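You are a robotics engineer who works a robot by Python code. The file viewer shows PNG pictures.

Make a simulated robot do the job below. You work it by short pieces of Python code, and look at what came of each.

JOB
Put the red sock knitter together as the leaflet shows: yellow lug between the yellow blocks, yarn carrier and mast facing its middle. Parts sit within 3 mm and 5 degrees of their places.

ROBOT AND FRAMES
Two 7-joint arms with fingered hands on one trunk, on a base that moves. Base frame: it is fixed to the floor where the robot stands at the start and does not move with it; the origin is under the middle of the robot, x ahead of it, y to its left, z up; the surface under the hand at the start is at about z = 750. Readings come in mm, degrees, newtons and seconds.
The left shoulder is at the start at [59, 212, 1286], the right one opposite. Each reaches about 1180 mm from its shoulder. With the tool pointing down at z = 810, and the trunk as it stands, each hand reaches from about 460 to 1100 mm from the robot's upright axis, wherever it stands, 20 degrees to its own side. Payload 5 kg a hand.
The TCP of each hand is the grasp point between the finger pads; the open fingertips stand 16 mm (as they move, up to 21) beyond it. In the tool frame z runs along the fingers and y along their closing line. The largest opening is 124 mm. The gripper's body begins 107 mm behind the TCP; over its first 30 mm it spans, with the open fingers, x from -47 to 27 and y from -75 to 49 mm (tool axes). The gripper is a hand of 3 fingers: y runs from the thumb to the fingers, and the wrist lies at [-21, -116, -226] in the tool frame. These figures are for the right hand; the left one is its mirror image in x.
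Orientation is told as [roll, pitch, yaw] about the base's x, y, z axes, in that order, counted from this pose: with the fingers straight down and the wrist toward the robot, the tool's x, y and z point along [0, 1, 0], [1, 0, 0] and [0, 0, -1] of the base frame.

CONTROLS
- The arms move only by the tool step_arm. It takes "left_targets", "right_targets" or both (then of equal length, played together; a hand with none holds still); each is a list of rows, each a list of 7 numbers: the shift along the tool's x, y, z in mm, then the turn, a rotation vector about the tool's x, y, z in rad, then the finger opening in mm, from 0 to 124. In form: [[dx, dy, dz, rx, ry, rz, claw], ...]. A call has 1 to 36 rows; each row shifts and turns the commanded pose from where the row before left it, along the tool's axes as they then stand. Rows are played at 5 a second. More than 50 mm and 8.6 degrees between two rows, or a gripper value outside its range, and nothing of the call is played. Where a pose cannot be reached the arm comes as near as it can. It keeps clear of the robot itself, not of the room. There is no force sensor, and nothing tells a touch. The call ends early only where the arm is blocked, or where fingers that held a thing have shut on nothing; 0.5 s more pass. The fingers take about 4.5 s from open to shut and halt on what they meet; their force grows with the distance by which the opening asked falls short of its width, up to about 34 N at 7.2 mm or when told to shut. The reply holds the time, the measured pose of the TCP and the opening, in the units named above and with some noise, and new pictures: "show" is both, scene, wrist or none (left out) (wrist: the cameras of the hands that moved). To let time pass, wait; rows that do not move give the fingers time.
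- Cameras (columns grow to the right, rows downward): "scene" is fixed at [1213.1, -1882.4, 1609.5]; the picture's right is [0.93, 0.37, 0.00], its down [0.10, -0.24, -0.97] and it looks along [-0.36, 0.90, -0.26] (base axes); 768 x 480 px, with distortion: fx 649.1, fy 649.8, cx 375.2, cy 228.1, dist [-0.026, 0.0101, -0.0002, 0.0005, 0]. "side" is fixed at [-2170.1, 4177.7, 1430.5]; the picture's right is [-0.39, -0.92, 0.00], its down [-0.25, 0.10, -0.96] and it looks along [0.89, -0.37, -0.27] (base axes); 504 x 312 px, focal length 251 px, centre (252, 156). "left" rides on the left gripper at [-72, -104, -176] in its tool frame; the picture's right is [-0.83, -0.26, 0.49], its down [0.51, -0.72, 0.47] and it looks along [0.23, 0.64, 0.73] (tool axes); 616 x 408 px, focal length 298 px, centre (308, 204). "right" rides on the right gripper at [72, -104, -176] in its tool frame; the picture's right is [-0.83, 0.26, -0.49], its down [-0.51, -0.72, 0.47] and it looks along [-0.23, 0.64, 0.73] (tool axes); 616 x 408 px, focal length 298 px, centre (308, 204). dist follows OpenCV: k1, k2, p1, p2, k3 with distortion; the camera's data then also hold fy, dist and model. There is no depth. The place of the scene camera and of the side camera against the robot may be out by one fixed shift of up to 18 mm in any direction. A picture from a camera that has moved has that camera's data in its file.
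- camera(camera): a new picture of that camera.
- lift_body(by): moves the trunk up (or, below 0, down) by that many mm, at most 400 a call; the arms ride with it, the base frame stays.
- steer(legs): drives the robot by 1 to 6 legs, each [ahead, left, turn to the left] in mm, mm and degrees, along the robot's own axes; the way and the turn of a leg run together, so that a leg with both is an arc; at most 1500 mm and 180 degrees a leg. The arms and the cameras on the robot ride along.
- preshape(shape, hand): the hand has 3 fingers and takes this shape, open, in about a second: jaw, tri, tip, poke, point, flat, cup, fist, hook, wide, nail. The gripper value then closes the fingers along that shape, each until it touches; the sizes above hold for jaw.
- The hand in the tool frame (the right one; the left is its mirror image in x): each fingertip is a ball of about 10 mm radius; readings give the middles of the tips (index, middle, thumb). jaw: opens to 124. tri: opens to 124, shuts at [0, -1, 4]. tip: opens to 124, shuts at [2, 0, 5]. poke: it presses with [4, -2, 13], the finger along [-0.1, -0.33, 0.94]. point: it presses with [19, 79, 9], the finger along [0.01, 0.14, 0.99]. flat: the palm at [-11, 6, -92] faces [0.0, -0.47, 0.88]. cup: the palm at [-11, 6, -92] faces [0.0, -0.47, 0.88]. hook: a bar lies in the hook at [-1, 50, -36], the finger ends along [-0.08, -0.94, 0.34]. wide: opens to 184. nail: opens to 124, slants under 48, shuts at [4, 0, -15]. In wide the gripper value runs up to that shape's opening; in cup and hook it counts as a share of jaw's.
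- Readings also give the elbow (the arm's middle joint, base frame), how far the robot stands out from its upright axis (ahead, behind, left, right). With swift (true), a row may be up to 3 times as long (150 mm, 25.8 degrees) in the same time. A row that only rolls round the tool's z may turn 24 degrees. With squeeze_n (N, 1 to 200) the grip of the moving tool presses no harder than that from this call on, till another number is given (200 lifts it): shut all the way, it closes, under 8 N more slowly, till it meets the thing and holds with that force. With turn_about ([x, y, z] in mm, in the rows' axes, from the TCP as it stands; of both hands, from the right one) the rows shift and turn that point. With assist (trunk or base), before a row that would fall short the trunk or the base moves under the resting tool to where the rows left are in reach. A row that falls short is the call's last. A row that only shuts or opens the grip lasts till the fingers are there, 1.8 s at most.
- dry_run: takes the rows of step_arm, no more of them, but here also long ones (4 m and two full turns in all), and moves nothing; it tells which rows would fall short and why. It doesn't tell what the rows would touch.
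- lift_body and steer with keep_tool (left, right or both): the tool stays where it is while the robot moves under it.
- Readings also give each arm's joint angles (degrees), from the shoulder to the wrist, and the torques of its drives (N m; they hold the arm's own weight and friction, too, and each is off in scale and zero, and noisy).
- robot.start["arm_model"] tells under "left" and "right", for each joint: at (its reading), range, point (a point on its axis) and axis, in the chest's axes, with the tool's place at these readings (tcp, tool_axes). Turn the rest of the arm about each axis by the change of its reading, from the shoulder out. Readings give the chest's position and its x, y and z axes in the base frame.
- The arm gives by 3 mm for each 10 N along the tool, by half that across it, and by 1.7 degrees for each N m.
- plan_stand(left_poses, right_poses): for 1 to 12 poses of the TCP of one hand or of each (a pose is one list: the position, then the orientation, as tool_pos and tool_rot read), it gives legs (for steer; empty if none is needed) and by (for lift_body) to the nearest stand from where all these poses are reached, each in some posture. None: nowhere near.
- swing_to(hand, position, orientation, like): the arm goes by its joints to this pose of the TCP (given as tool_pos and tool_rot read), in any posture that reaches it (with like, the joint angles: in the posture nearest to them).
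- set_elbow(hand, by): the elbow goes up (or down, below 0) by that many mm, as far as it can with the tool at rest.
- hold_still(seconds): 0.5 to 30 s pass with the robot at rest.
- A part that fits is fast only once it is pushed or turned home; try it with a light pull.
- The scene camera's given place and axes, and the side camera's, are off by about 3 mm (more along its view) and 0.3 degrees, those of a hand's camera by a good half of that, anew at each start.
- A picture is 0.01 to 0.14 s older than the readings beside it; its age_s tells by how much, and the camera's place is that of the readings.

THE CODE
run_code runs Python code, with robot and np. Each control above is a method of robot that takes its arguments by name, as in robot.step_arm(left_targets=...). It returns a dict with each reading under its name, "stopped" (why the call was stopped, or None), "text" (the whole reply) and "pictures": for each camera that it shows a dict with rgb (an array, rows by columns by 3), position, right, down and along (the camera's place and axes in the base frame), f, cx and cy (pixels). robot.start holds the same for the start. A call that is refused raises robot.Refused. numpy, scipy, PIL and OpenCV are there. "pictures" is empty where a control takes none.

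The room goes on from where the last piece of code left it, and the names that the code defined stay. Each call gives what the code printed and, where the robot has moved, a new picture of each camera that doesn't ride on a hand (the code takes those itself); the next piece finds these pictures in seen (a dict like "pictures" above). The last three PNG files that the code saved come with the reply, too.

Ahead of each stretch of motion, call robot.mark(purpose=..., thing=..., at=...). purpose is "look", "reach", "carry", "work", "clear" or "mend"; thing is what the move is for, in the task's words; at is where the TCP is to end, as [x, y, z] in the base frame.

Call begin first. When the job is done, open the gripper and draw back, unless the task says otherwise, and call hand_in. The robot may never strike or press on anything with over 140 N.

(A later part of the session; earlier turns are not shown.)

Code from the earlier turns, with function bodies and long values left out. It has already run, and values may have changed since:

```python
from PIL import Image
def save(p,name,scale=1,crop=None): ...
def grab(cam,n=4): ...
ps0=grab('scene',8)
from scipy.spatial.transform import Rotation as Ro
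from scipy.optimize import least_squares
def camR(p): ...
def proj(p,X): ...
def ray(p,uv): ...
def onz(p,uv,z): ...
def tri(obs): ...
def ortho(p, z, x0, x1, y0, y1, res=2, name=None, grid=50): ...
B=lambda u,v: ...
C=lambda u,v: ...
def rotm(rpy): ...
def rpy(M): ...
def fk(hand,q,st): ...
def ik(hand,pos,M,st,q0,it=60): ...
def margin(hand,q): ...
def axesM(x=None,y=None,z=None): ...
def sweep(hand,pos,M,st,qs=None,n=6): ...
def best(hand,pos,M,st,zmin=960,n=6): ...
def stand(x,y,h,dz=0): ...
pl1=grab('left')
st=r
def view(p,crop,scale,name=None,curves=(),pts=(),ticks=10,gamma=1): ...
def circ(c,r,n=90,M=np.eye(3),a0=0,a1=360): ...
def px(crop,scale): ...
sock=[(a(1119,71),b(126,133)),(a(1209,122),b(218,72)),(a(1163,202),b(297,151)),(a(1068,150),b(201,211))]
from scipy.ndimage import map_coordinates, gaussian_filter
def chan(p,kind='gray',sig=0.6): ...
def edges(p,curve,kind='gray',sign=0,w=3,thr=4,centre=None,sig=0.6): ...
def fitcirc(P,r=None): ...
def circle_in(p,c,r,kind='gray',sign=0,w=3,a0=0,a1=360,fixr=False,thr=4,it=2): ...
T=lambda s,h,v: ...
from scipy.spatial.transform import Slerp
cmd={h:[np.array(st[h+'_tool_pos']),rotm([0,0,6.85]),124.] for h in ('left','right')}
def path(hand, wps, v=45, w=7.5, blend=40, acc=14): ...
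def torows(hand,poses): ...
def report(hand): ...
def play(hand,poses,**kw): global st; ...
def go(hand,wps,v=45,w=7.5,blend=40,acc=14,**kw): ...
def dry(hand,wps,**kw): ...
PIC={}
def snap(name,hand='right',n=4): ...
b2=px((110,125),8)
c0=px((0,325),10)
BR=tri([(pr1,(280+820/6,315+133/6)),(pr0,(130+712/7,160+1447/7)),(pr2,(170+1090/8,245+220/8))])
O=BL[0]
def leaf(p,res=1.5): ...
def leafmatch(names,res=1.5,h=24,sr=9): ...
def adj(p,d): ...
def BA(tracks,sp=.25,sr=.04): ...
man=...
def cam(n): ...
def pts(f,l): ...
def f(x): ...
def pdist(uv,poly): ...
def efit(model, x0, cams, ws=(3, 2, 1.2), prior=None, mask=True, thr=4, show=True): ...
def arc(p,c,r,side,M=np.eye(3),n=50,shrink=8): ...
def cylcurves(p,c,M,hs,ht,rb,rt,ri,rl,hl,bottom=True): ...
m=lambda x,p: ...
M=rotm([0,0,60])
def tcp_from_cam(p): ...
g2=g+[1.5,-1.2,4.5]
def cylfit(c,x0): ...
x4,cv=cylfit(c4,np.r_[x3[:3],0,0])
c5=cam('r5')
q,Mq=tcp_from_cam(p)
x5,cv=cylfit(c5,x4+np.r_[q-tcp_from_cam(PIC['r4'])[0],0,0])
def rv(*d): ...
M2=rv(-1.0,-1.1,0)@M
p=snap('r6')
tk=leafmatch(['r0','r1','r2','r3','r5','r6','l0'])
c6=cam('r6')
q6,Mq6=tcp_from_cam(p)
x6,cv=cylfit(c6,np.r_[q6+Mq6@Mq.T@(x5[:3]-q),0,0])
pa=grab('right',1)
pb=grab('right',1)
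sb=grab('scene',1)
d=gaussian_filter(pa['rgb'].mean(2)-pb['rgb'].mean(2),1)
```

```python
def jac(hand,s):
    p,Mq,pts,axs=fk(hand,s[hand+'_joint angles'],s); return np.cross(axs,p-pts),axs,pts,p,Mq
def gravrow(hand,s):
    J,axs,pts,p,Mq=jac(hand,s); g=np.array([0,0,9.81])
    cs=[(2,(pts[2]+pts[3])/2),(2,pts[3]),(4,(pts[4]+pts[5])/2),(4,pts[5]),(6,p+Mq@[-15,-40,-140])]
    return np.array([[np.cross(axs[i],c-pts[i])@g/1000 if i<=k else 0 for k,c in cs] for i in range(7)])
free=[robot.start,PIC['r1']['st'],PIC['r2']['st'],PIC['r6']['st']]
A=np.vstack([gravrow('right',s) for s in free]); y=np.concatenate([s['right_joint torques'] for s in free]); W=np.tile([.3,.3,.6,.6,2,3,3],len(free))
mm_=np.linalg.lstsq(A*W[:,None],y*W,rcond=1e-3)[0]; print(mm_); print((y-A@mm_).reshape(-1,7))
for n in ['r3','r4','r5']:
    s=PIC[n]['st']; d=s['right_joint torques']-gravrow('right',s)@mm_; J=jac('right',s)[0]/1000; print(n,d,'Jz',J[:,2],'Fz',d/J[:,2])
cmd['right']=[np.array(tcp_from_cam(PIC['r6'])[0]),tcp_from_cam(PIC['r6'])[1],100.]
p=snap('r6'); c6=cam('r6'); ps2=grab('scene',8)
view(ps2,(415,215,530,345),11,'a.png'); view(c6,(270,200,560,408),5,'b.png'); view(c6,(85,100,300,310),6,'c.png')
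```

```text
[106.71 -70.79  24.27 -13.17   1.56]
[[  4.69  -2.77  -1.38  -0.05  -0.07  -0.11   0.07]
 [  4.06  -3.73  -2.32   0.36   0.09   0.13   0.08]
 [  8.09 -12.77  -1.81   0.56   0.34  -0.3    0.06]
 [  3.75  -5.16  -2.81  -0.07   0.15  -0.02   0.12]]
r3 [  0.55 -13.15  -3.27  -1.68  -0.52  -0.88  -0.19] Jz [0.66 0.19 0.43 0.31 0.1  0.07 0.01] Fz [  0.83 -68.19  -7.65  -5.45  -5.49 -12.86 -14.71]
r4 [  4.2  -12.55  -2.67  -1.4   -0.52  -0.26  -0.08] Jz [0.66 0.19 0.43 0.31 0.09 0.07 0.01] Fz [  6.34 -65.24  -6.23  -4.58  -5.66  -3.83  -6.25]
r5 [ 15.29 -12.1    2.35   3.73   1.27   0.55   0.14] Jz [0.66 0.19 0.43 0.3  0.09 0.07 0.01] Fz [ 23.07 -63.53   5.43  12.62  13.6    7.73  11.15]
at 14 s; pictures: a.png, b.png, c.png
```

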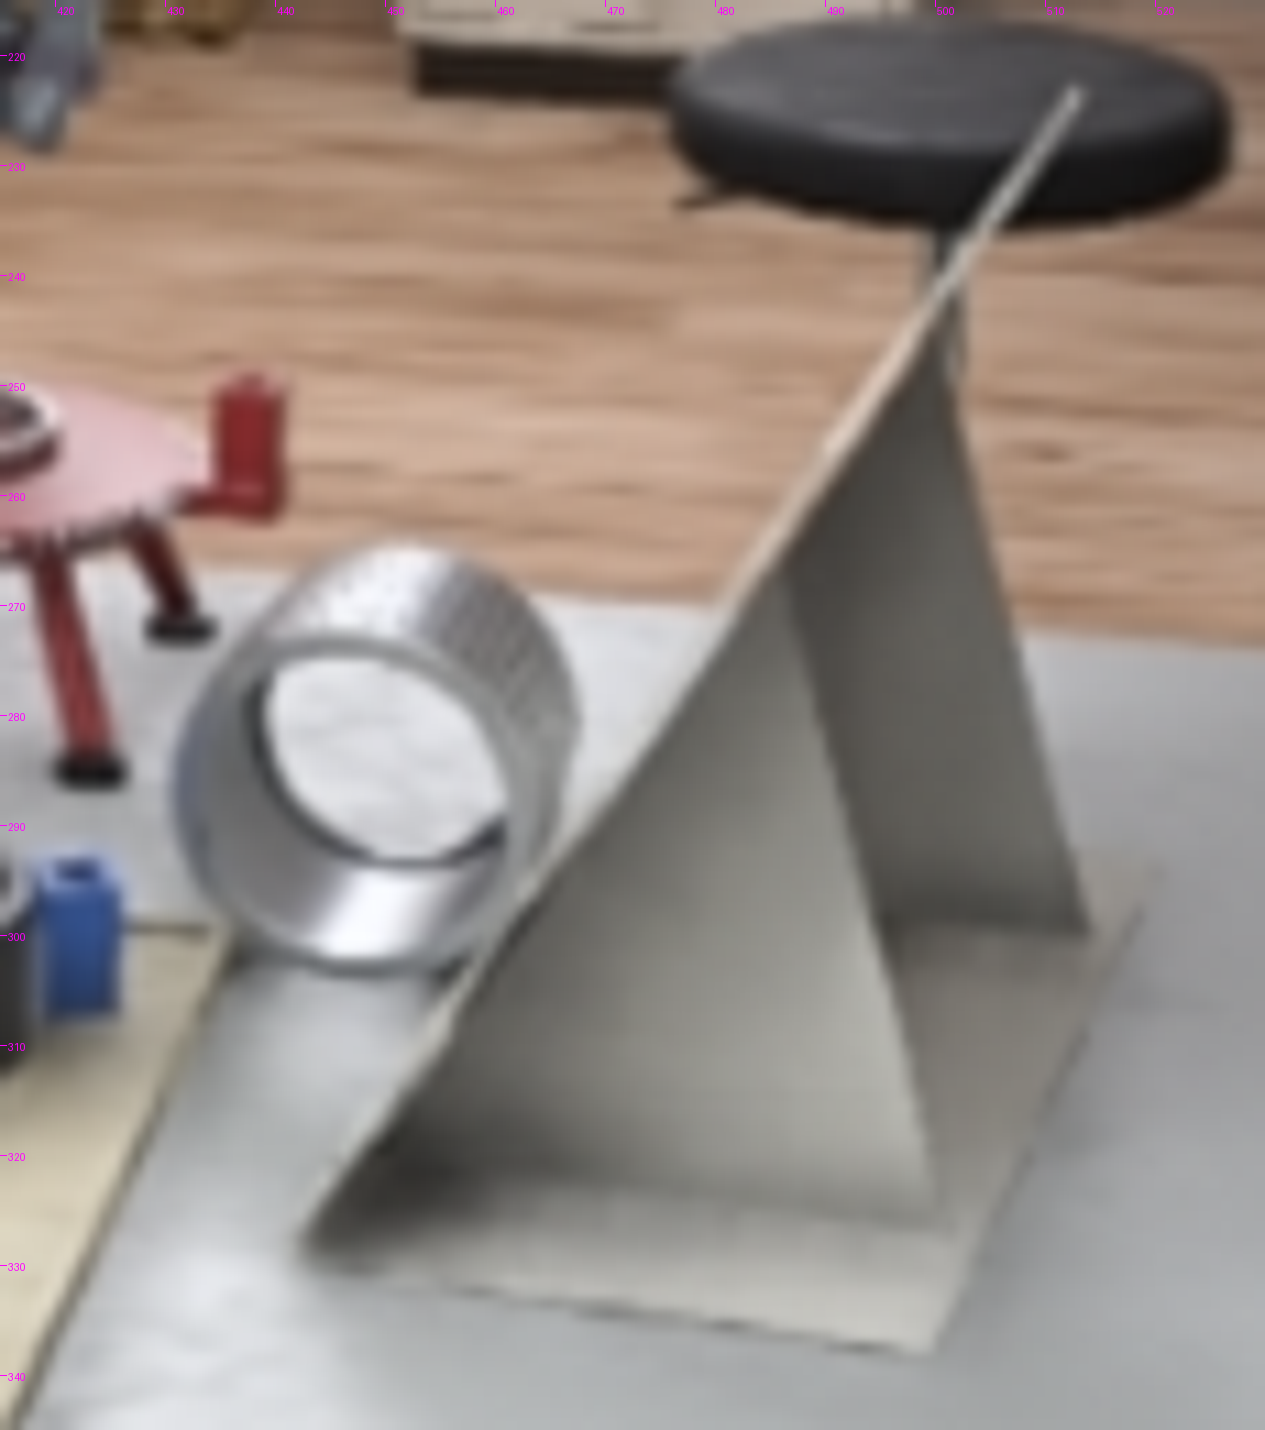

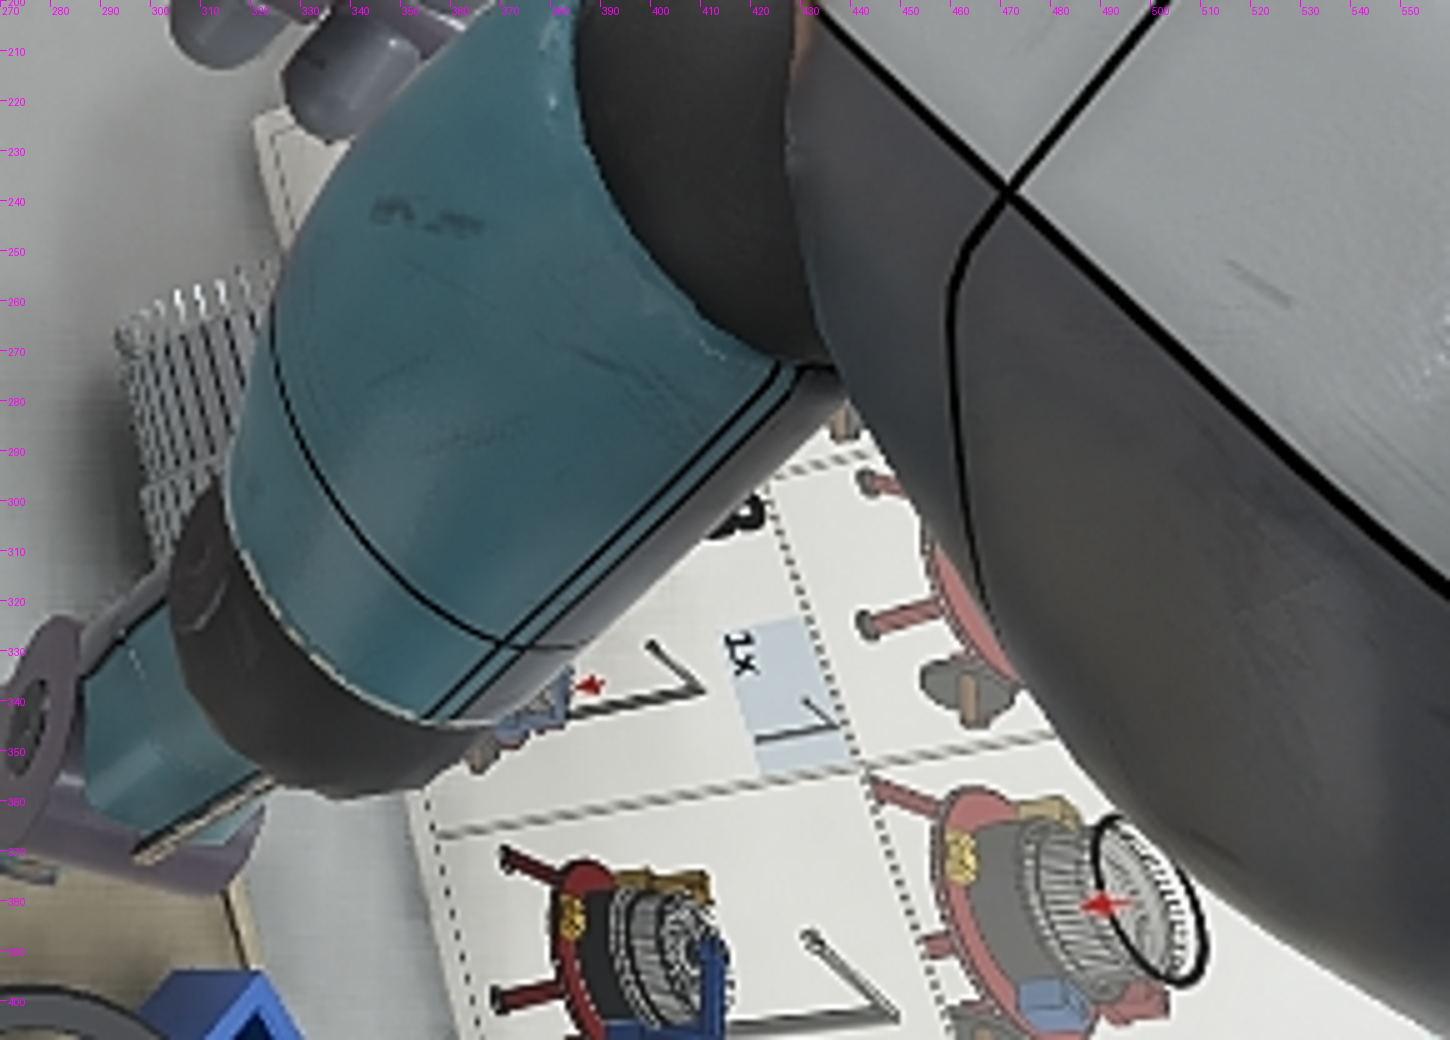

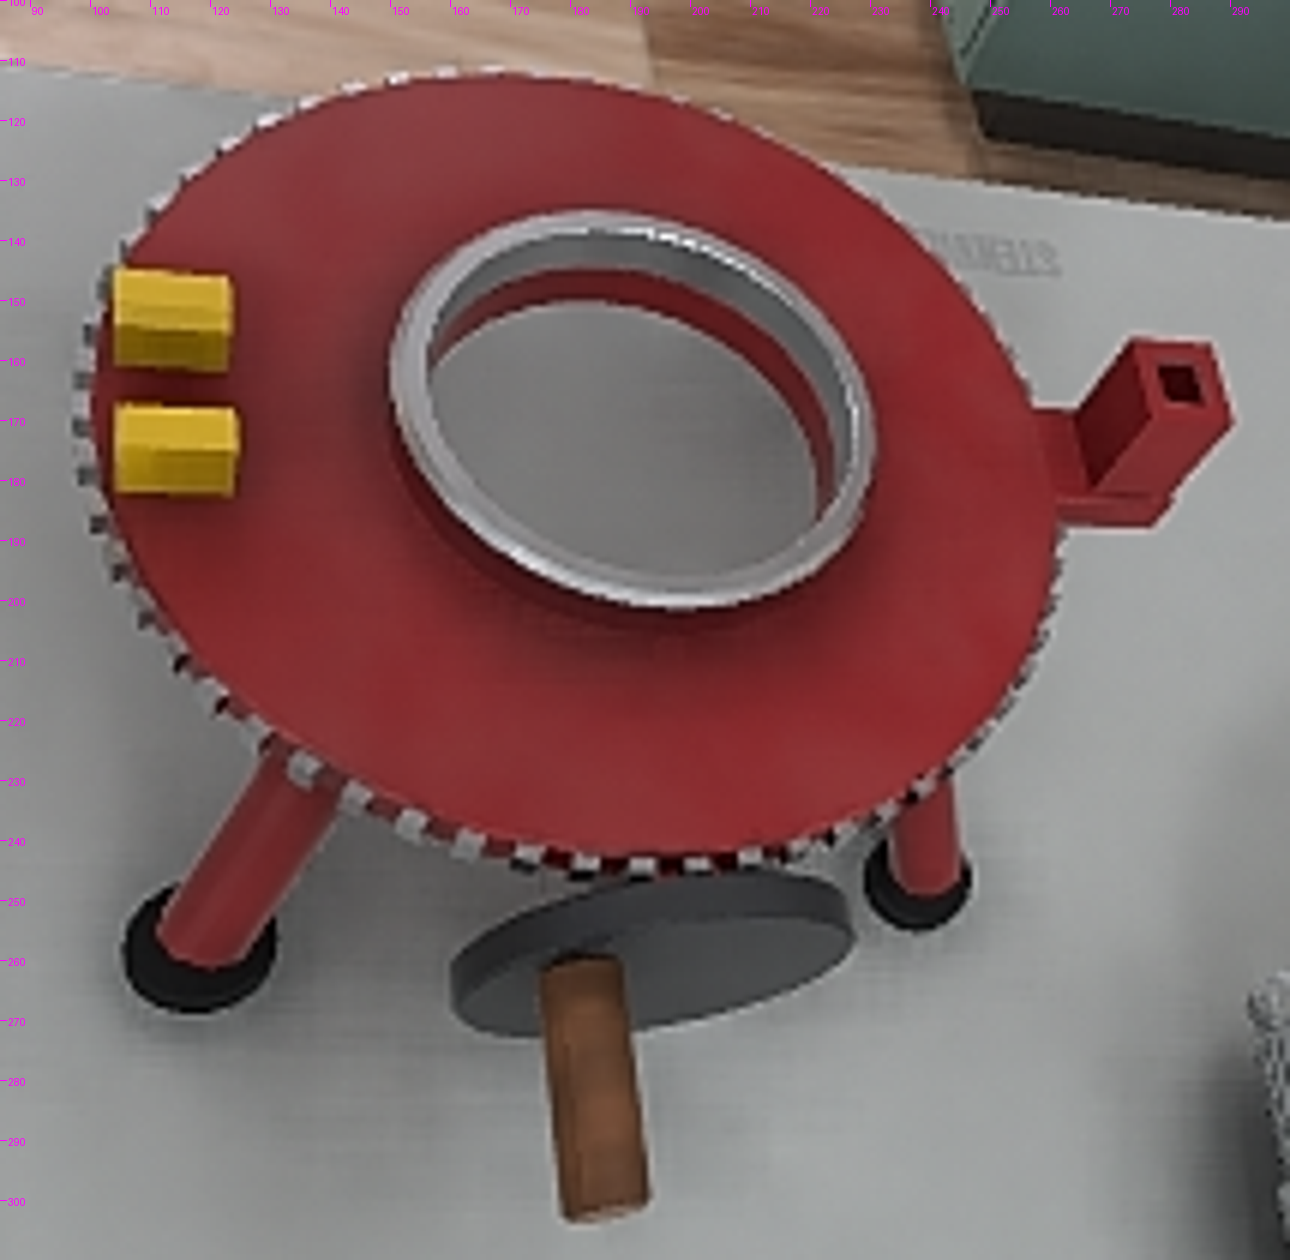

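```python
s6=px((85,100),6)
sock6=[s6(1212,342),s6(1235,418),s6(1153,417),s6(1134,339)]
man=[[('r1',u),('l0',v),('r6',w_)] for (u,v),w_ in zip(sock,sock6)]+man[4:]
CAL,DV=BA(leafmatch(['r0','r1','r2','r3','r5','l0'])+man,.4,.03)
c6=cam('r6'); c2=cam('r2')
SK=np.array([tri([(cam(n),uv) for n,uv in t])[0] for t in man[:4]]); print(SK,SK.mean(0))
mp=lambda x,p:[(arc(p,x[:3],x[3],'all'),'red',-1,x[:3])]
for ns in (['r1','r6'],['r1','r6','l0']): PL=efit(mp,[422.5,435,840,97],[cam(n) for n in ns])
mc=lambda x,p:[(arc(p,x[:3],x[3],'all'),'red',1,x[:3])]
CO=efit(mc,[422.5,435,850,49.4],[cam(n) for n in ['r1','r6','l0']])
c3=cam('r3')
brass=tri([(c2,b2(243,606)),(c3,(326/2.4,267/2.4))]); blue=tri([(c2,b2(1173,322)),(c3,(672/2.4,226/2.4)),(cam('r0'),c0(826,720))]); pin=tri([(c2,(211/2.4,750/2.4)),(c3,(136/2.4,574/2.4))]); print(brass,blue,pin)
b14=px((300,275),14)
KP=[(SK.mean(0),C(1075,108)),(CO[:3],C(748,148)),(brass[0],C(383,608)),(blue[0],C(903,592)),(pin[0],b14(722,412)),([548.9,-91.7,854],C(568,692)),([604,222.8,760.3],C(1062,648)),(O,None)][:-1]
o=least_squares(lambda d:np.r_[np.concatenate([proj(adj(ps0,d),X)-uv for X,uv in KP])/.2,d/[10,10,10,.3,.3,.3]],np.zeros(6)); SC=o.x; print(SC,o.fun*.2)
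sc=adj(ps2,SC); a11=px((415,215),11); b5=px((270,200),5)
BL2=onz(c6,b5(253,117),754.5); BR2=onz(sc,a11(300,1245),754.5); print('leaflet',O,BR[0],BL2,BR2,onz(c6,b5(460,1038),754.5),np.linalg.norm(BL2-BR2))
print('old BR by scene',onz(adj(ps0,SC),C(1032,965),754.5))
def lying(x):
    ax=np.array([-np.sin(np.radians(x[3])),np.cos(np.radians(x[3])),0]); return np.array(x[:3]),axesM(y=[0,0,1],z=ax)
def cylwire(c,Mc): return [circ(c+h*Mc[:,2],r_,60,Mc) for h,r_ in [(0,60),(0,50),(60,60),(95,56.7),(75,44),(104,55.5)]]
xl=[640,215,810,-2]; cv=cylwire(*lying(xl))
view(sc,(415,250,490,320),14,'a.png',cv); view(c6,(250,200,420,408),6,'b.png',cv)
```

```text
right [ 1.09  0.13 -1.14 -0.03 -0.1  -0.12] +- [0.81 0.74 0.99 0.04 0.05 0.06]
left [-0.82  1.09  1.92 -0.26  0.22 -0.05] +- [0.97 0.97 1.06 0.08 0.06 0.06]
rms px 0.04834122912842906
l0 111 [-0.05  0.06  0.11 -0.01  0.01 -0.  ]
r0 109 [ 0.15 -0.41 -0.31 -0.01  0.    0.05]
r1 49 [ 0.21  0.19 -0.09  0.02  0.01 -0.03]
r2 140 [ 0.22  0.23  0.43 -0.01 -0.01  0.02]
r3 110 [-0.86 -0.89  0.36  0.02 -0.05 -0.02]
r5 129 [ 0.01  0.84 -0.47 -0.02  0.03 -0.03]
r6 4 [ 0.34  0.05  0.02 -0.    0.01  0.  ]
[[549.19 460.45 875.3 ]
 [551.6  438.52 875.51]
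 [529.87 435.83 874.21]
 [527.71 457.69 874.28]] [539.6  448.12 874.83]
fit [422.15 435.17 838.44  97.52] +- [0.06 0.06 0.15 0.05]
    [(76, -0.0, 0.1)]
    [(96, 0.09, 0.11)]
fit [422.21 435.18 838.37  97.55] +- [0.05 0.04 0.12 0.04]
    [(76, -0.0, 0.1)]
    [(96, 0.09, 0.11)]
    [(51, -0.01, 0.1)]
fit [422.3  435.45 850.59  49.38] +- [0.04 0.04 0.11 0.03]
    [(101, 0.03, 0.18)]
    [(101, -0.0, 0.1)]
    [(95, -0.11, 0.34)]
(array([432.02,  57.24, 808.73]), [[0.05, -0.0], [-0.07, -0.01]]) (array([578.31, 132.63, 808.19]), [[-0.05, -0.18], [0.22, 0.31], [-0.19, 0.22]]) (array([398.22, -59.95, 814.29]), [[-0.07, 0.03], [0.11, -0.03]])
[-1.57  4.75  0.05 -0.04  0.15  0.14] [ 0.05 -0.15  0.06 -0.18 -0.15  0.24  0.    0.14  0.28  0.01 -0.11 -0.28 -0.13  0.23 -0.03  0.09  0.   -0.03  0.1   0.09]
leaflet [610.62 401.58 754.45] [663.85 -14.96 754.22] [678.96 413.69 754.5 ] [691.43  -4.04 754.5 ] [683.42 109.03 754.5 ] 417.9191855255706
old BR by scene [665.   -10.56 754.5 ]
at 14 s; pictures: a.png, b.png
```

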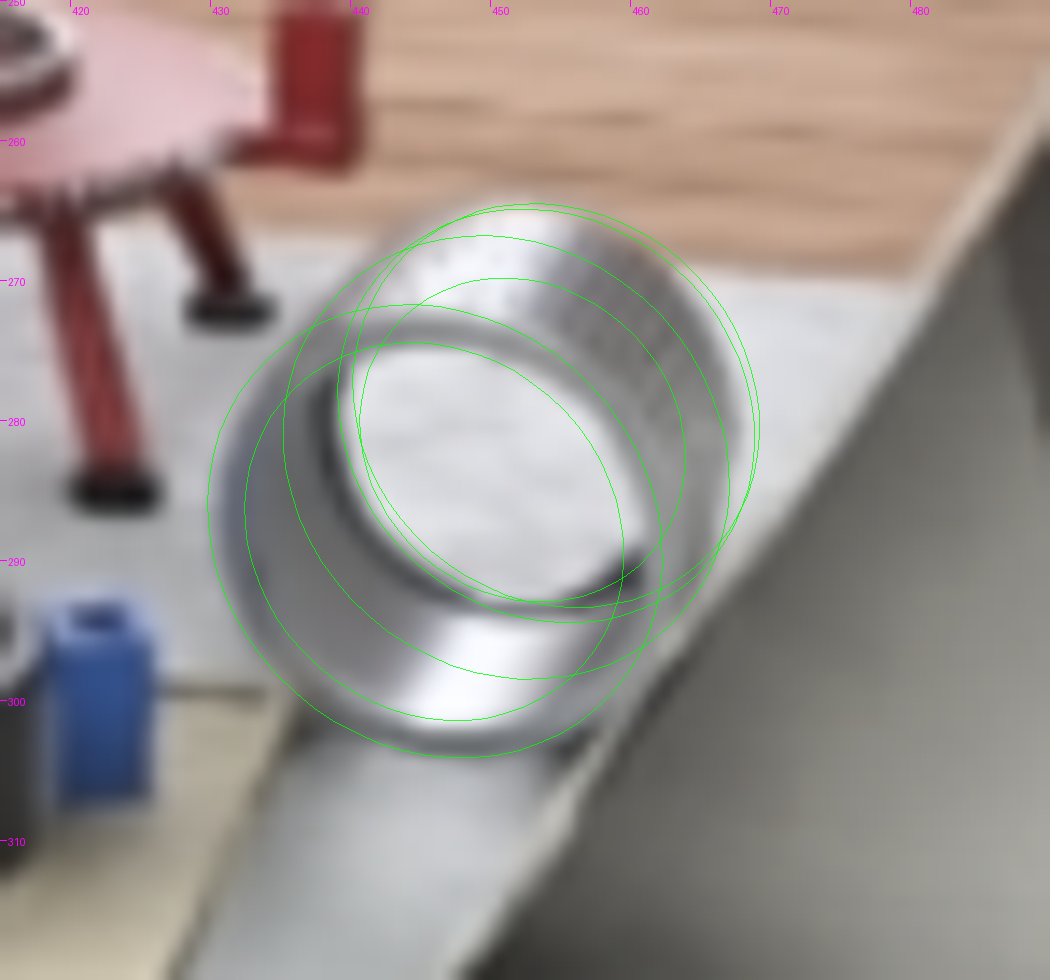

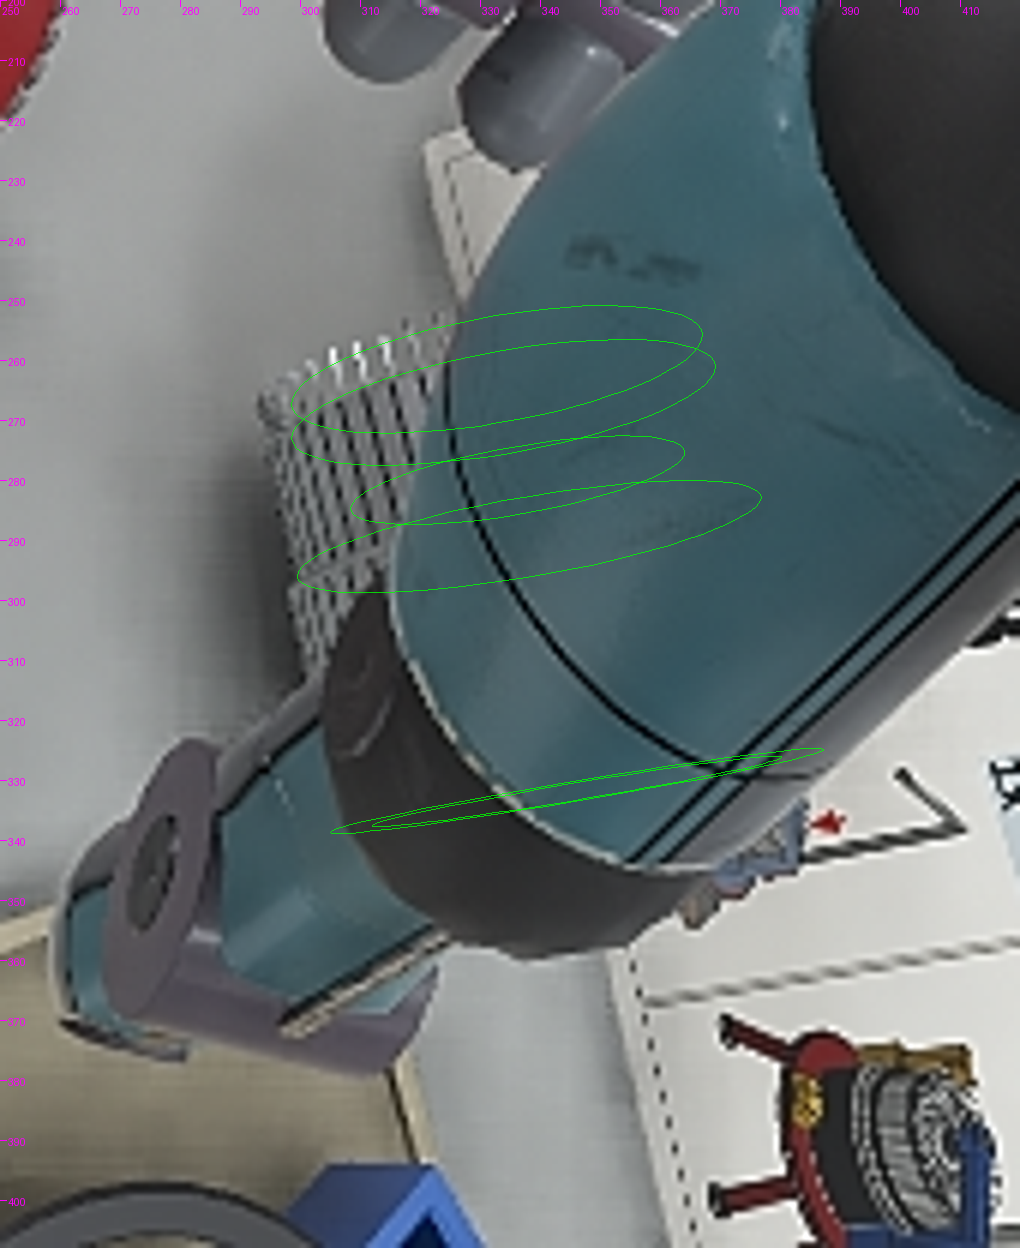

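```python
pl=grab('left',1); print(pl['position'],pl1['position'],pl['along']*100,pl1['along']*100)
view(sc,(330,105,450,240),9,'a.png',pts=[c6['position'],pl['position']])
def ontool(n,uv,x):
    c=cam(n); q,M=tcp_from_cam(PIC[n]); o=M.T@(c['position']-q); v=M.T@ray(c,uv); return o+v*(x-o[0])/v[0]
for x in (9,12,15): print(x,'IP',ontool('r2',(271.9,349.4),x),ontool('r6',(275.3,345.3),x),'MCP',ontool('r2',(307.5,303.1),x),ontool('r6',(311.5,316),x))
print(robot.camera(camera='scene')['text'])
sd=grab('side',6); view(sd,(380,70,504,170),10,'b.png',pts=[c6['position'],pl['position']])
```

```text
[  93.6  793.5 1257.8] [  96.1  792.1 1257.6] [ 60.85  30.57 -73.23] [ 60.88  30.72 -73.15]
9 IP [  9.   -62.93  -9.67] [  9.   -61.14 -13.14] MCP [  9.   -42.71 -38.58] [  9.   -51.47 -47.59]
12 IP [ 12.   -64.95 -17.74] [ 12.   -63.25 -21.05] MCP [ 12.   -45.7  -45.26] [ 12.   -54.04 -53.84]
15 IP [ 15.   -66.97 -25.8 ] [ 15.   -65.36 -28.96] MCP [ 15.   -48.7  -51.93] [ 15.   -56.62 -60.09]
taken
at 14 s; pictures: a.png, b.png
```

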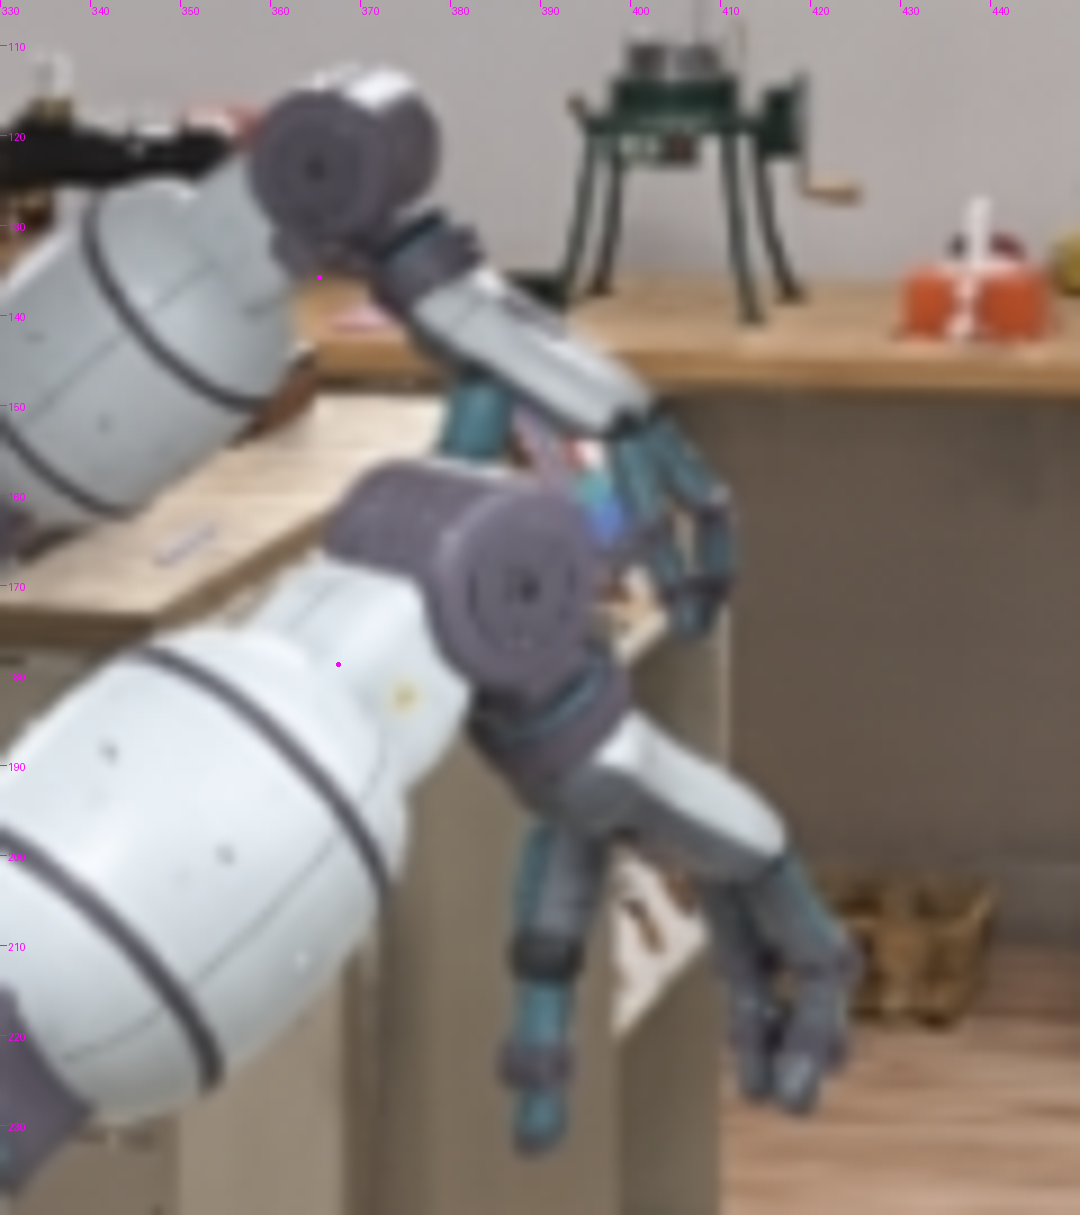

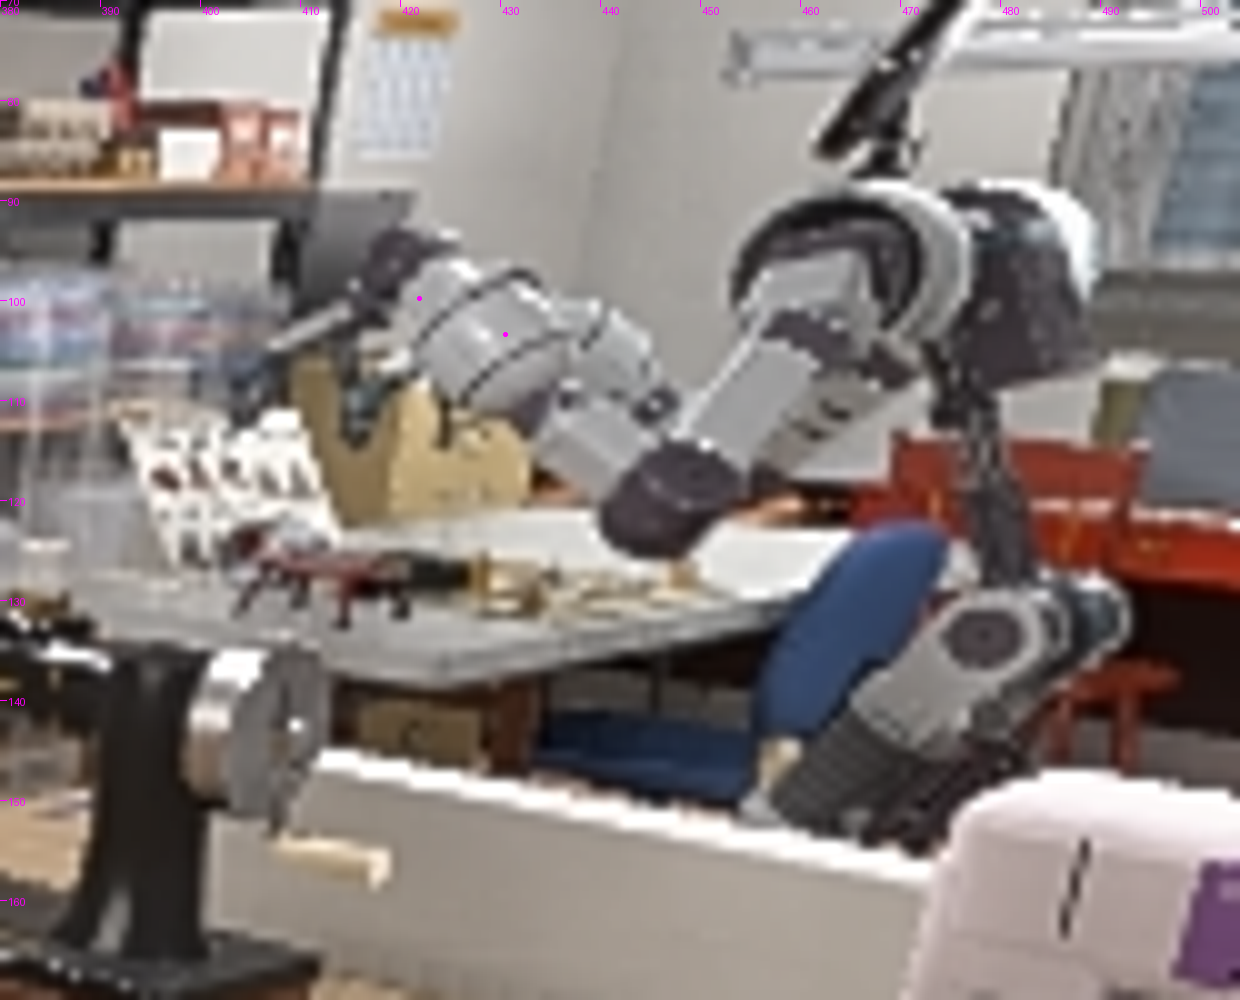

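```python
xl=[643,215,810,5]; cb,Mc=lying(xl); ax=Mc[:,2]
def pinchpose(cb,ax,rho,phi,psi,r=52,h=47):
    u=Ro.from_rotvec(ax*np.radians(rho)).apply([0,0,1]); ph=np.radians(phi)
    M=axesM(y=np.cos(ph)*u-np.sin(ph)*ax,z=-np.sin(ph)*u-np.cos(ph)*ax)
    M=Ro.from_rotvec(u*np.radians(psi)).as_matrix()@M
    return cb+h*ax+r*u,M,u
def spheres(hand,q,s):
    p,M,pts,axs=fk(hand,q,s); sx=1 if hand=='right' else -1
    L=[('tips',[0,0,0],22),('knuck',[-15,50,-45],22),('thumb',[0,-52,-58],17),('palm',[-32,28,-105],18),('palm',[12,28,-105],18),('palm',[-32,-40,-150],22),('palm',[10,-45,-125],25),('collar',[-21,-88,-188],40),('cam',[72,-104,-176],15)]
    o=[(n,p+M@(np.array(v)*[sx,1,1]),r_) for n,v,r_ in L]
    o+=[('wrist',pts[5]+k*axs[5],42) for k in (-35,35)]
    o+=[('fore',pts[5]+(pts[4]-pts[5])*t,r_) for t,r_ in [(.3,60),(.5,78),(.7,70),(1,55)]]+[('elbow',pts[3],85)]
    return o
def clear(c,r_):
    d={}
    tb=np.array([max(238-0.117*c[1]-c[0],0),max(c[1]-(560+0.117*(c[0]-170)),0),max(c[2]-750,0)]); d['table']=np.linalg.norm(tb)
    d['plate']=np.hypot(max(np.hypot(c[0]-422,c[1]-435)-105,0),max(c[2]-852,0))
    d['socket']=np.hypot(max(np.hypot(c[0]-540,c[1]-448)-16,0),max(c[2]-875,0))
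    l1=(LF[1]-LF[0]); L=np.linalg.norm(l1); l1/=L; l2=np.array([-l1[1]*.475,l1[0]*.475,.88]); v=c-LF[0]
    d['leaflet']=np.linalg.norm(v-np.clip(v@l1,0,L)*l1-np.clip(v@l2,0,302)*l2)
    for n,(cx,cy,rr,zt) in OBS.items(): d[n]=np.hypot(max(np.hypot(c[0]-cx,c[1]-cy)-rr,0),max(c[2]-zt,0))
    return {k:v-r_ for k,v in d.items()}
LF=[BL2,np.array([688,-5,754.5])]; OBS={'cam':(505,95,100,810),'dial':(398,-60,50,815),'blue':(385,-310,65,880),'block':(305,120,25,795)}
def sim(hand,poses,q=None,show=True):
    q=np.array(st[hand+'_joint angles'] if q is None else q); worst={}
    for i,(p,M,c) in enumerate(poses):
        q,e,pts=ik(hand,p,M,st,q)
        if e>3e-3: print('row',i,'ik err',e)
        for n,cc,r_ in spheres(hand,q,st):
            for k,v in clear(cc,r_).items():
                if v<worst.get((n,k),(45,))[0]: worst[(n,k)]=(round(v),i)
    if show: print('q',q,'margin',round(margin(hand,q)),'elbow',pts[3],'wrist',pts[5]); print('  ',worst)
    return q
ql,Ml=tcp_from_cam({**pl,'hand':'left'}); print(ql,rpy(Ml)); cmd['left']=[ql,Ml,124.]
gp,gM,u=pinchpose(cb,ax,10,27,-10); print(gp,rpy(gM))
pre=gp+ax*125+[0,0,15]
wl=[([520,640,1000],Slerp([0,1],Ro.from_matrix([Ml,gM]))(.7).as_matrix(),70),(pre,gM,50)]
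ps_=path('left',wl); q=sim('left',ps_); q=sim('left',[(gp,gM,50)],q); dry('left',wl+[(gp,gM,50)])
for s_ in sweep('left',gp,gM,st,q): print(round(s_[0]),s_[1].round(),s_[2].round())
```

```text
[ 188.74  877.21 1081.71] [-0.1   0.04  6.72]
[647.9  262.61 861.21] [-22.14 -63.02 -75.22]
row 17 ik err 0.08425798799927832
row 18 ik err 0.14857962783725623
row 19 ik err 0.18114287305626386
q [  75.28    6.2    -4.67   24.92  106.47 -104.49  -90.03] margin 11 elbow [ 250.22  553.55 1105.16] wrist [627.82 640.72 890.3 ]
   {('tips', 'socket'): (34, 17), ('thumb', 'socket'): (17, 19), ('fore', 'plate'): (33, 19)}
row 0 ik err 0.18208816788426982
q [ 74.35  -1.39  -6.3   24.92 104.33 -97.08 -92.33] margin 18 elbow [ 255.46  489.42 1097.31] wrist [637.87 517.34 875.22]
   {('palm', 'socket'): (41, 0), ('collar', 'socket'): (38, 0), ('cam', 'plate'): (20, 0), ('cam', 'socket'): (-1, 0), ('fore', 'plate'): (-16, 0), ('fore', 'socket'): (-4, 0)}
23 left hand would fall short: row 18, 19, 20, 23 (row 18: the arm is stretched; short by 33.0 mm and 4.0 degrees; the last pose is in reach with the trunk moved by -100.0 mm; with assist the robot looks for a place from which the rows are in reach)
left fingertips at the last pose, as now bent (base frame): [[648.0, 231.0, 923.0], [672.0, 228.0, 918.0], [640.0, 295.0, 795.0]]
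at 14 s; pictures: scene, side
```

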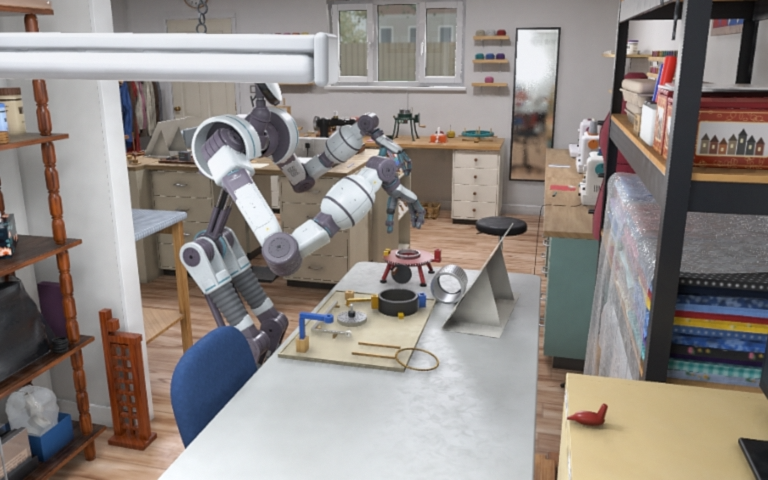

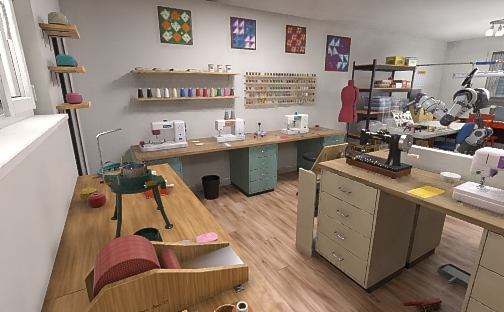

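```python
print('table feet',onz(pl1,(1222/2,590/2),10),onz(pl1,(978/2,350/2),10),'stool',onz(pl1,(345/2,740/2),80))
def sockpose(c,ang,hand,z,tilt=25):
    # ang: direction of the blue socket from the ring's centre
    e=np.array([np.cos(np.radians(ang)),np.sin(np.radians(ang)),0]); out=e if hand=='right' else -e; t=np.radians(tilt)
    return np.array([c[0],c[1],z])+out*84, axesM(y=np.cross([0,0,1],e),z=-np.sin(t)*out-np.cos(t)*np.array([0,0,1]))
gp,gM,u=pinchpose(cb,ax,10,28,-8); pre=gp+ax*110+[0,0,10]
P={'Lpin':('left',gp,gM),'Lpre':('left',pre,gM),'Lplace':('left',[440,385,900],rv(0,0,20)@rv(90,0,0)@pinchpose(cb,np.array([0,1,0.]),0,22,0)[1]),
'Rb0':('right',*sockpose([505,95],27,'right',795)),'Rb1':('right',*sockpose([505,95],-84,'right',795)),'Lb1':('left',*sockpose([505,95],-84,'left',795)),
'Rb2':('right',*sockpose([422,435],-84,'right',1000)),'Lb2':('left',*sockpose([422,435],-84,'left',1000)),'Rb3':('right',*sockpose([422,435],-84,'right',875)),'Lb3':('left',*sockpose([422,435],-84,'left',875))}
print(list(P))
for sh in [(-218,243,7),(-70,430,0),(-70,300,0),(-120,350,0),(-120,350,-10),(-140,430,-10)]:
    s2=stand(*sh); o=[]
    for k,(h,p,M) in P.items():
        b=best(h,p,M,s2); o.append(None if b is None else round(b[0]))
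        if k=='Lpin' and b: info=(b[1].round(),b[2].round(),min((round(v),n,kk) for n,cc,r_ in spheres(h,b[1],s2) for kk,v in clear(cc,r_).items()))
    print(sh,o,info if o[0] else '')
```

```text
table feet [283.73 399.31  10.  ] [837.98 472.53  10.  ] stool [ 478.73 2214.35   80.  ]
['Lpin', 'Lpre', 'Lplace', 'Rb0', 'Rb1', 'Lb1', 'Rb2', 'Lb2', 'Rb3', 'Lb3']
(-218, 243, 7) [None, None, 45, 17, 42, 45, 21, 21, 27, 27] 
(-70, 430, 0) [44, 54, 25, 29, 38, 36, None, None, 6, 2] (array([ 81.,  21., -89.,  62.,   9.,  56.,  63.]), array([ 379.,  778., 1041.]), (20, 'cam', 'socket'))
(-70, 300, 0) [52, 20, 19, 33, 29, 26, 3, None, 10, 4] (array([ 76.,  31., -81.,  65.,   0.,  63.,  69.]), array([ 338.,  727., 1035.]), (20, 'cam', 'socket'))
(-120, 350, 0) [45, 44, 28, 26, 38, 35, 7, 1, 14, 8] (array([ 83.,  22., -91.,  52.,  10.,  67.,  66.]), array([ 337.,  704., 1058.]), (20, 'cam', 'socket'))
(-120, 350, -10) [53, 47, 23, 22, 42, 30, 13, None, 19, 4] (array([ 75.,  35., -77.,  61.,   3.,  62.,  67.]), array([ 343.,  733., 1039.]), (20, 'cam', 'socket'))
(-140, 430, -10) [50, 50, 29, 15, 51, 39, 14, None, 20, 6] (array([ 83.,  27., -92.,  54.,  17.,  62.,  61.]), array([ 366.,  743., 1065.]), (20, 'cam', 'socket'))
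at 14 s; pictures: none, as the robot has not moved
```

```python
robot.mark(purpose='mend',thing='needle cylinder',at=gp.tolist())
def steer_to(x,y,h,**kw):
    global st
    x0,y0,h0=st['robot x, y, heading']; v=rv(0,0,-(h0+h)/2)@[x-x0,y-y0,0]
    st=robot.steer(legs=[[float(v[0]),float(v[1]),float(h-h0)]],**kw); print(st['stopped'],st['robot x, y, heading'],st['chest position'])
def resync(hand):
    p=grab(hand,1); p['hand']=hand; q,M=tcp_from_cam(p); cmd[hand][0]=q; cmd[hand][1]=M; print(hand,q,rpy(M),st[hand+'_tool_pos'])
steer_to(-125,350,0)
resync('left'); resync('right')
Ml=cmd['left'][1]
wl=[([540,640,1010],Slerp([0,1],Ro.from_matrix([Ml,gM]))(.7).as_matrix(),60),(pre,gM,50)]
ps_=path('left',wl); q=sim('left',ps_); q=sim('left',[(gp,gM,50)],q); dry('left',wl+[(gp,gM,50)])
for s_ in sweep('left',gp,gM,st,q): print(round(s_[0]),s_[1].round(),s_[2].round(),min((round(v),n,kk) for n,cc,r_ in spheres('left',s_[1],st) if n in('fore','wrist','elbow') for kk,v in clear(cc,r_).items()))
```

```text
None [-128.8, 346.4, 0.2] [-83.5, 350.6, 1293.4]
left [ 352.76  933.05 1081.62] [-0.22  0.11  0.24] [353.4, 933.9, 1079.8]
right [ 555.68  287.87 1006.78] [-1.41  0.69 53.55] [555.8, 286.4, 1005.8]
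q [ 57.37   7.25  -6.08  54.06 109.57 -91.33 -81.53] margin 24 elbow [232.26 620.54 914.39] wrist [672.6  624.22 865.02]
   {('tips', 'socket'): (44, 16), ('fore', 'plate'): (22, 19), ('wrist', 'table'): (39, 19), ('fore', 'table'): (44, 19)}
q [ 59.22   0.28  -9.18  49.96 106.24 -85.61 -84.79] margin 23 elbow [246.26 560.68 921.43] wrist [681.96 514.6  855.11]
   {('palm', 'leaflet'): (29, 0), ('collar', 'leaflet'): (34, 0), ('cam', 'socket'): (20, 0), ('wrist', 'table'): (29, 0), ('fore', 'plate'): (-49, 0), ('fore', 'socket'): (-10, 0), ('fore', 'table'): (38, 0)}
22 every row is in reach
left fingertips at the last pose, as now bent (base frame): [[649.0, 228.0, 922.0], [673.0, 226.0, 917.0], [640.0, 295.0, 796.0]]
23 [ 59.   0.  -9.  50. 106. -86. -85.] [246. 561. 921.] (-49, 'fore', 'plate')
27 [ 60.   4. -17.  50. 114. -82. -86.] [250. 584. 925.] (-39, 'fore', 'plate')
30 [ 61.   7. -25.  50. 122. -79. -88.] [255. 605. 932.] (-27, 'fore', 'plate')
33 [ 63.  10. -32.  50. 129. -76. -90.] [262. 625. 941.] (-14, 'fore', 'plate')
27 [ 65.  12. -40.  50. 137. -74. -92.] [269. 643. 952.] (-1, 'fore', 'plate')
19 [ 67.  15. -48.  50. 145. -71. -95.] [278. 659. 965.] (8, 'fore', 'plate')
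11 [ 70.  16. -55.  50. 153. -70. -98.] [287. 672. 980.] (16, 'fore', 'plate')
3 [  72.   18.  -63.   50.  161.  -68. -102.] [297. 682. 996.] (24, 'fore', 'plate')
20 [ 59.  -3.  -1.  50.  99. -89. -84.] [245. 537. 921.] (-53, 'fore', 'plate')
16 [ 59.  -7.   6.  50.  91. -93. -84.] [244. 513. 923.] (-51, 'fore', 'plate')
13 [ 60. -10.  14.  50.  83. -97. -84.] [246. 490. 928.] (-48, 'fore', 'plate')
10 [  61.  -13.   22.   50.   76. -100.  -85.] [249. 468. 936.] (-49, 'fore', 'plate')
7 [  62.  -16.   30.   50.   68. -104.  -86.] [254. 448. 947.] (-56, 'fore', 'socket')
4 [  64.  -19.   38.   50.   61. -107.  -87.] [260. 431. 959.] (-62, 'fore', 'socket')
2 [  66.  -21.   46.   50.   53. -110.  -89.] [267. 415. 973.] (-64, 'fore', 'socket')
at 16 s; pictures: scene, side
```

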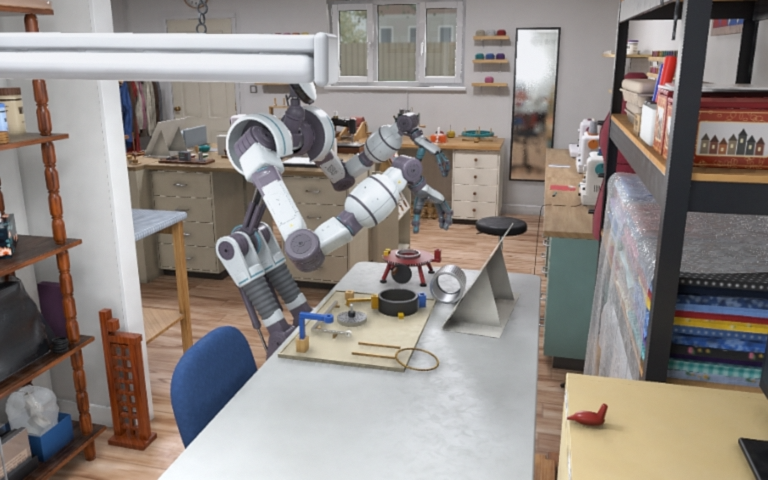

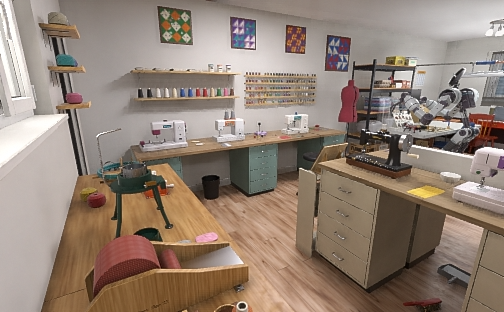

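```python
res=[]
for rho in (-45,-35,-25,-15):
    for psi in (-20,-15):
        for phi in (28,32):
            g_,M_,u_=pinchpose(cb,ax,rho,phi,psi); q_,e,_=ik('left',g_,M_,st,q)
            ss=sweep('left',g_,M_,st,q_)
            cl=[min(round(v) for n,cc,r_ in spheres('left',s_[1],st) if n in('fore','wrist','elbow') for kk,v in clear(cc,r_).items()) for s_ in ss]
            hc=sorted((round(v),n,kk) for n,cc,r_ in spheres('left',q_,st) if n not in('fore','wrist','elbow') for kk,v in clear(cc,r_).items())[:2]
            print(rho,psi,phi,q_.round(),cl[0],min(cl),max(cl),hc)
# how does the robot choose its elbow? compare with least joint motion
s1=PIC['r1']['st']; qq=np.array(s1['right_joint angles'])
for t in np.linspace(0,1,20): qq,e,_=ik('right',np.array(s1['right_tool_pos'])*(1-t)+t*np.array([535,-70,965]),rotm([0,0,7+53*t]),s1,qq)
print(qq,PIC['r2']['st']['right_joint angles'])
for n0,n1 in [('r2','r3'),('r5','r6')]:
    s1=PIC[n0]['st']; s2=PIC[n1]['st']; qq=np.array(s1['right_joint angles'])
    for t in np.linspace(0,1,20): qq,e,_=ik('right',np.array(s1['right_tool_pos'])*(1-t)+t*np.array(s2['right_tool_pos']),rotm([0,0,60]),s1,qq)
    print(qq,s2['right_joint angles'])
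```

```text
-45 -20 28 [  56.    4.  -17.   67.   95.  -93. -125.] -24 -33 63 [(27, 'cam', 'socket'), (48, 'palm', 'socket')]
-45 -20 32 [  54.    5.  -17.   71.   93.  -90. -123.] -20 -26 58 [(18, 'cam', 'socket'), (44, 'cam', 'plate')]
-45 -15 28 [  53.    4.  -14.   68.   96.  -91. -126.] -37 -40 49 [(15, 'cam', 'socket'), (40, 'palm', 'socket')]
-45 -15 32 [  52.    5.  -15.   72.   94.  -87. -124.] -33 -37 44 [(6, 'cam', 'socket'), (31, 'cam', 'plate')]
-35 -20 28 [  58.    3.  -16.   61.   98.  -95. -118.] -21 -39 67 [(33, 'cam', 'socket'), (58, 'palm', 'socket')]
-35 -20 32 [  57.    4.  -17.   65.   96.  -92. -116.] -17 -32 72 [(25, 'cam', 'socket'), (52, 'cam', 'plate')]
-35 -15 28 [  55.    3.  -14.   64.   99.  -92. -119.] -35 -43 59 [(18, 'cam', 'socket'), (45, 'cam', 'plate')]
-35 -15 32 [  54.    4.  -15.   68.   96.  -89. -116.] -30 -33 57 [(11, 'cam', 'socket'), (37, 'cam', 'plate')]
-25 -20 28 [  61.    2.  -15.   55.  101.  -96. -112.] -20 -42 60 [(39, 'cam', 'socket'), (42, 'collar', 'leaflet')]
-25 -20 32 [  60.    3.  -16.   59.   98.  -94. -109.] -14 -35 67 [(33, 'cam', 'socket'), (52, 'collar', 'leaflet')]
-25 -15 28 [  58.    2.  -13.   59.  101.  -93. -111.] -34 -49 51 [(23, 'cam', 'socket'), (50, 'cam', 'plate')]
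-25 -15 32 [  57.    3.  -14.   63.   99.  -90. -109.] -28 -41 59 [(17, 'cam', 'socket'), (44, 'cam', 'plate')]
-15 -20 28 [  64.    1.  -14.   48.  103.  -97. -106.] -18 -42 47 [(27, 'collar', 'leaflet'), (46, 'cam', 'socket')]
-15 -20 32 [  63.    2.  -15.   52.  101.  -95. -104.] -12 -36 56 [(34, 'collar', 'leaflet'), (42, 'cam', 'socket')]
-15 -15 28 [  60.    1.  -12.   53.  103.  -93. -105.] -32 -52 50 [(28, 'cam', 'socket'), (40, 'collar', 'leaflet')]
-15 -15 32 [  59.    2.  -14.   57.  101.  -91. -102.] -26 -45 59 [(25, 'cam', 'socket'), (48, 'collar', 'leaflet')]
[ 53.4   50.47 -13.34  95.58  78.64 -83.43 -35.85] [53.5, 50.6, -13.6, 95.2, 78.8, -83.2, -36.3]
[ 48.18  47.47 -14.74  86.56  76.68 -75.83 -46.17] [48.0, 47.6, -14.6, 86.6, 76.8, -75.7, -46.2]
[ 63.99  29.47 -31.48 112.64  57.36 -89.37  -3.29] [64.4, 29.3, -32.0, 112.9, 56.0, -90.0, -3.4]
at 16 s; pictures: none, as the robot has not moved
```

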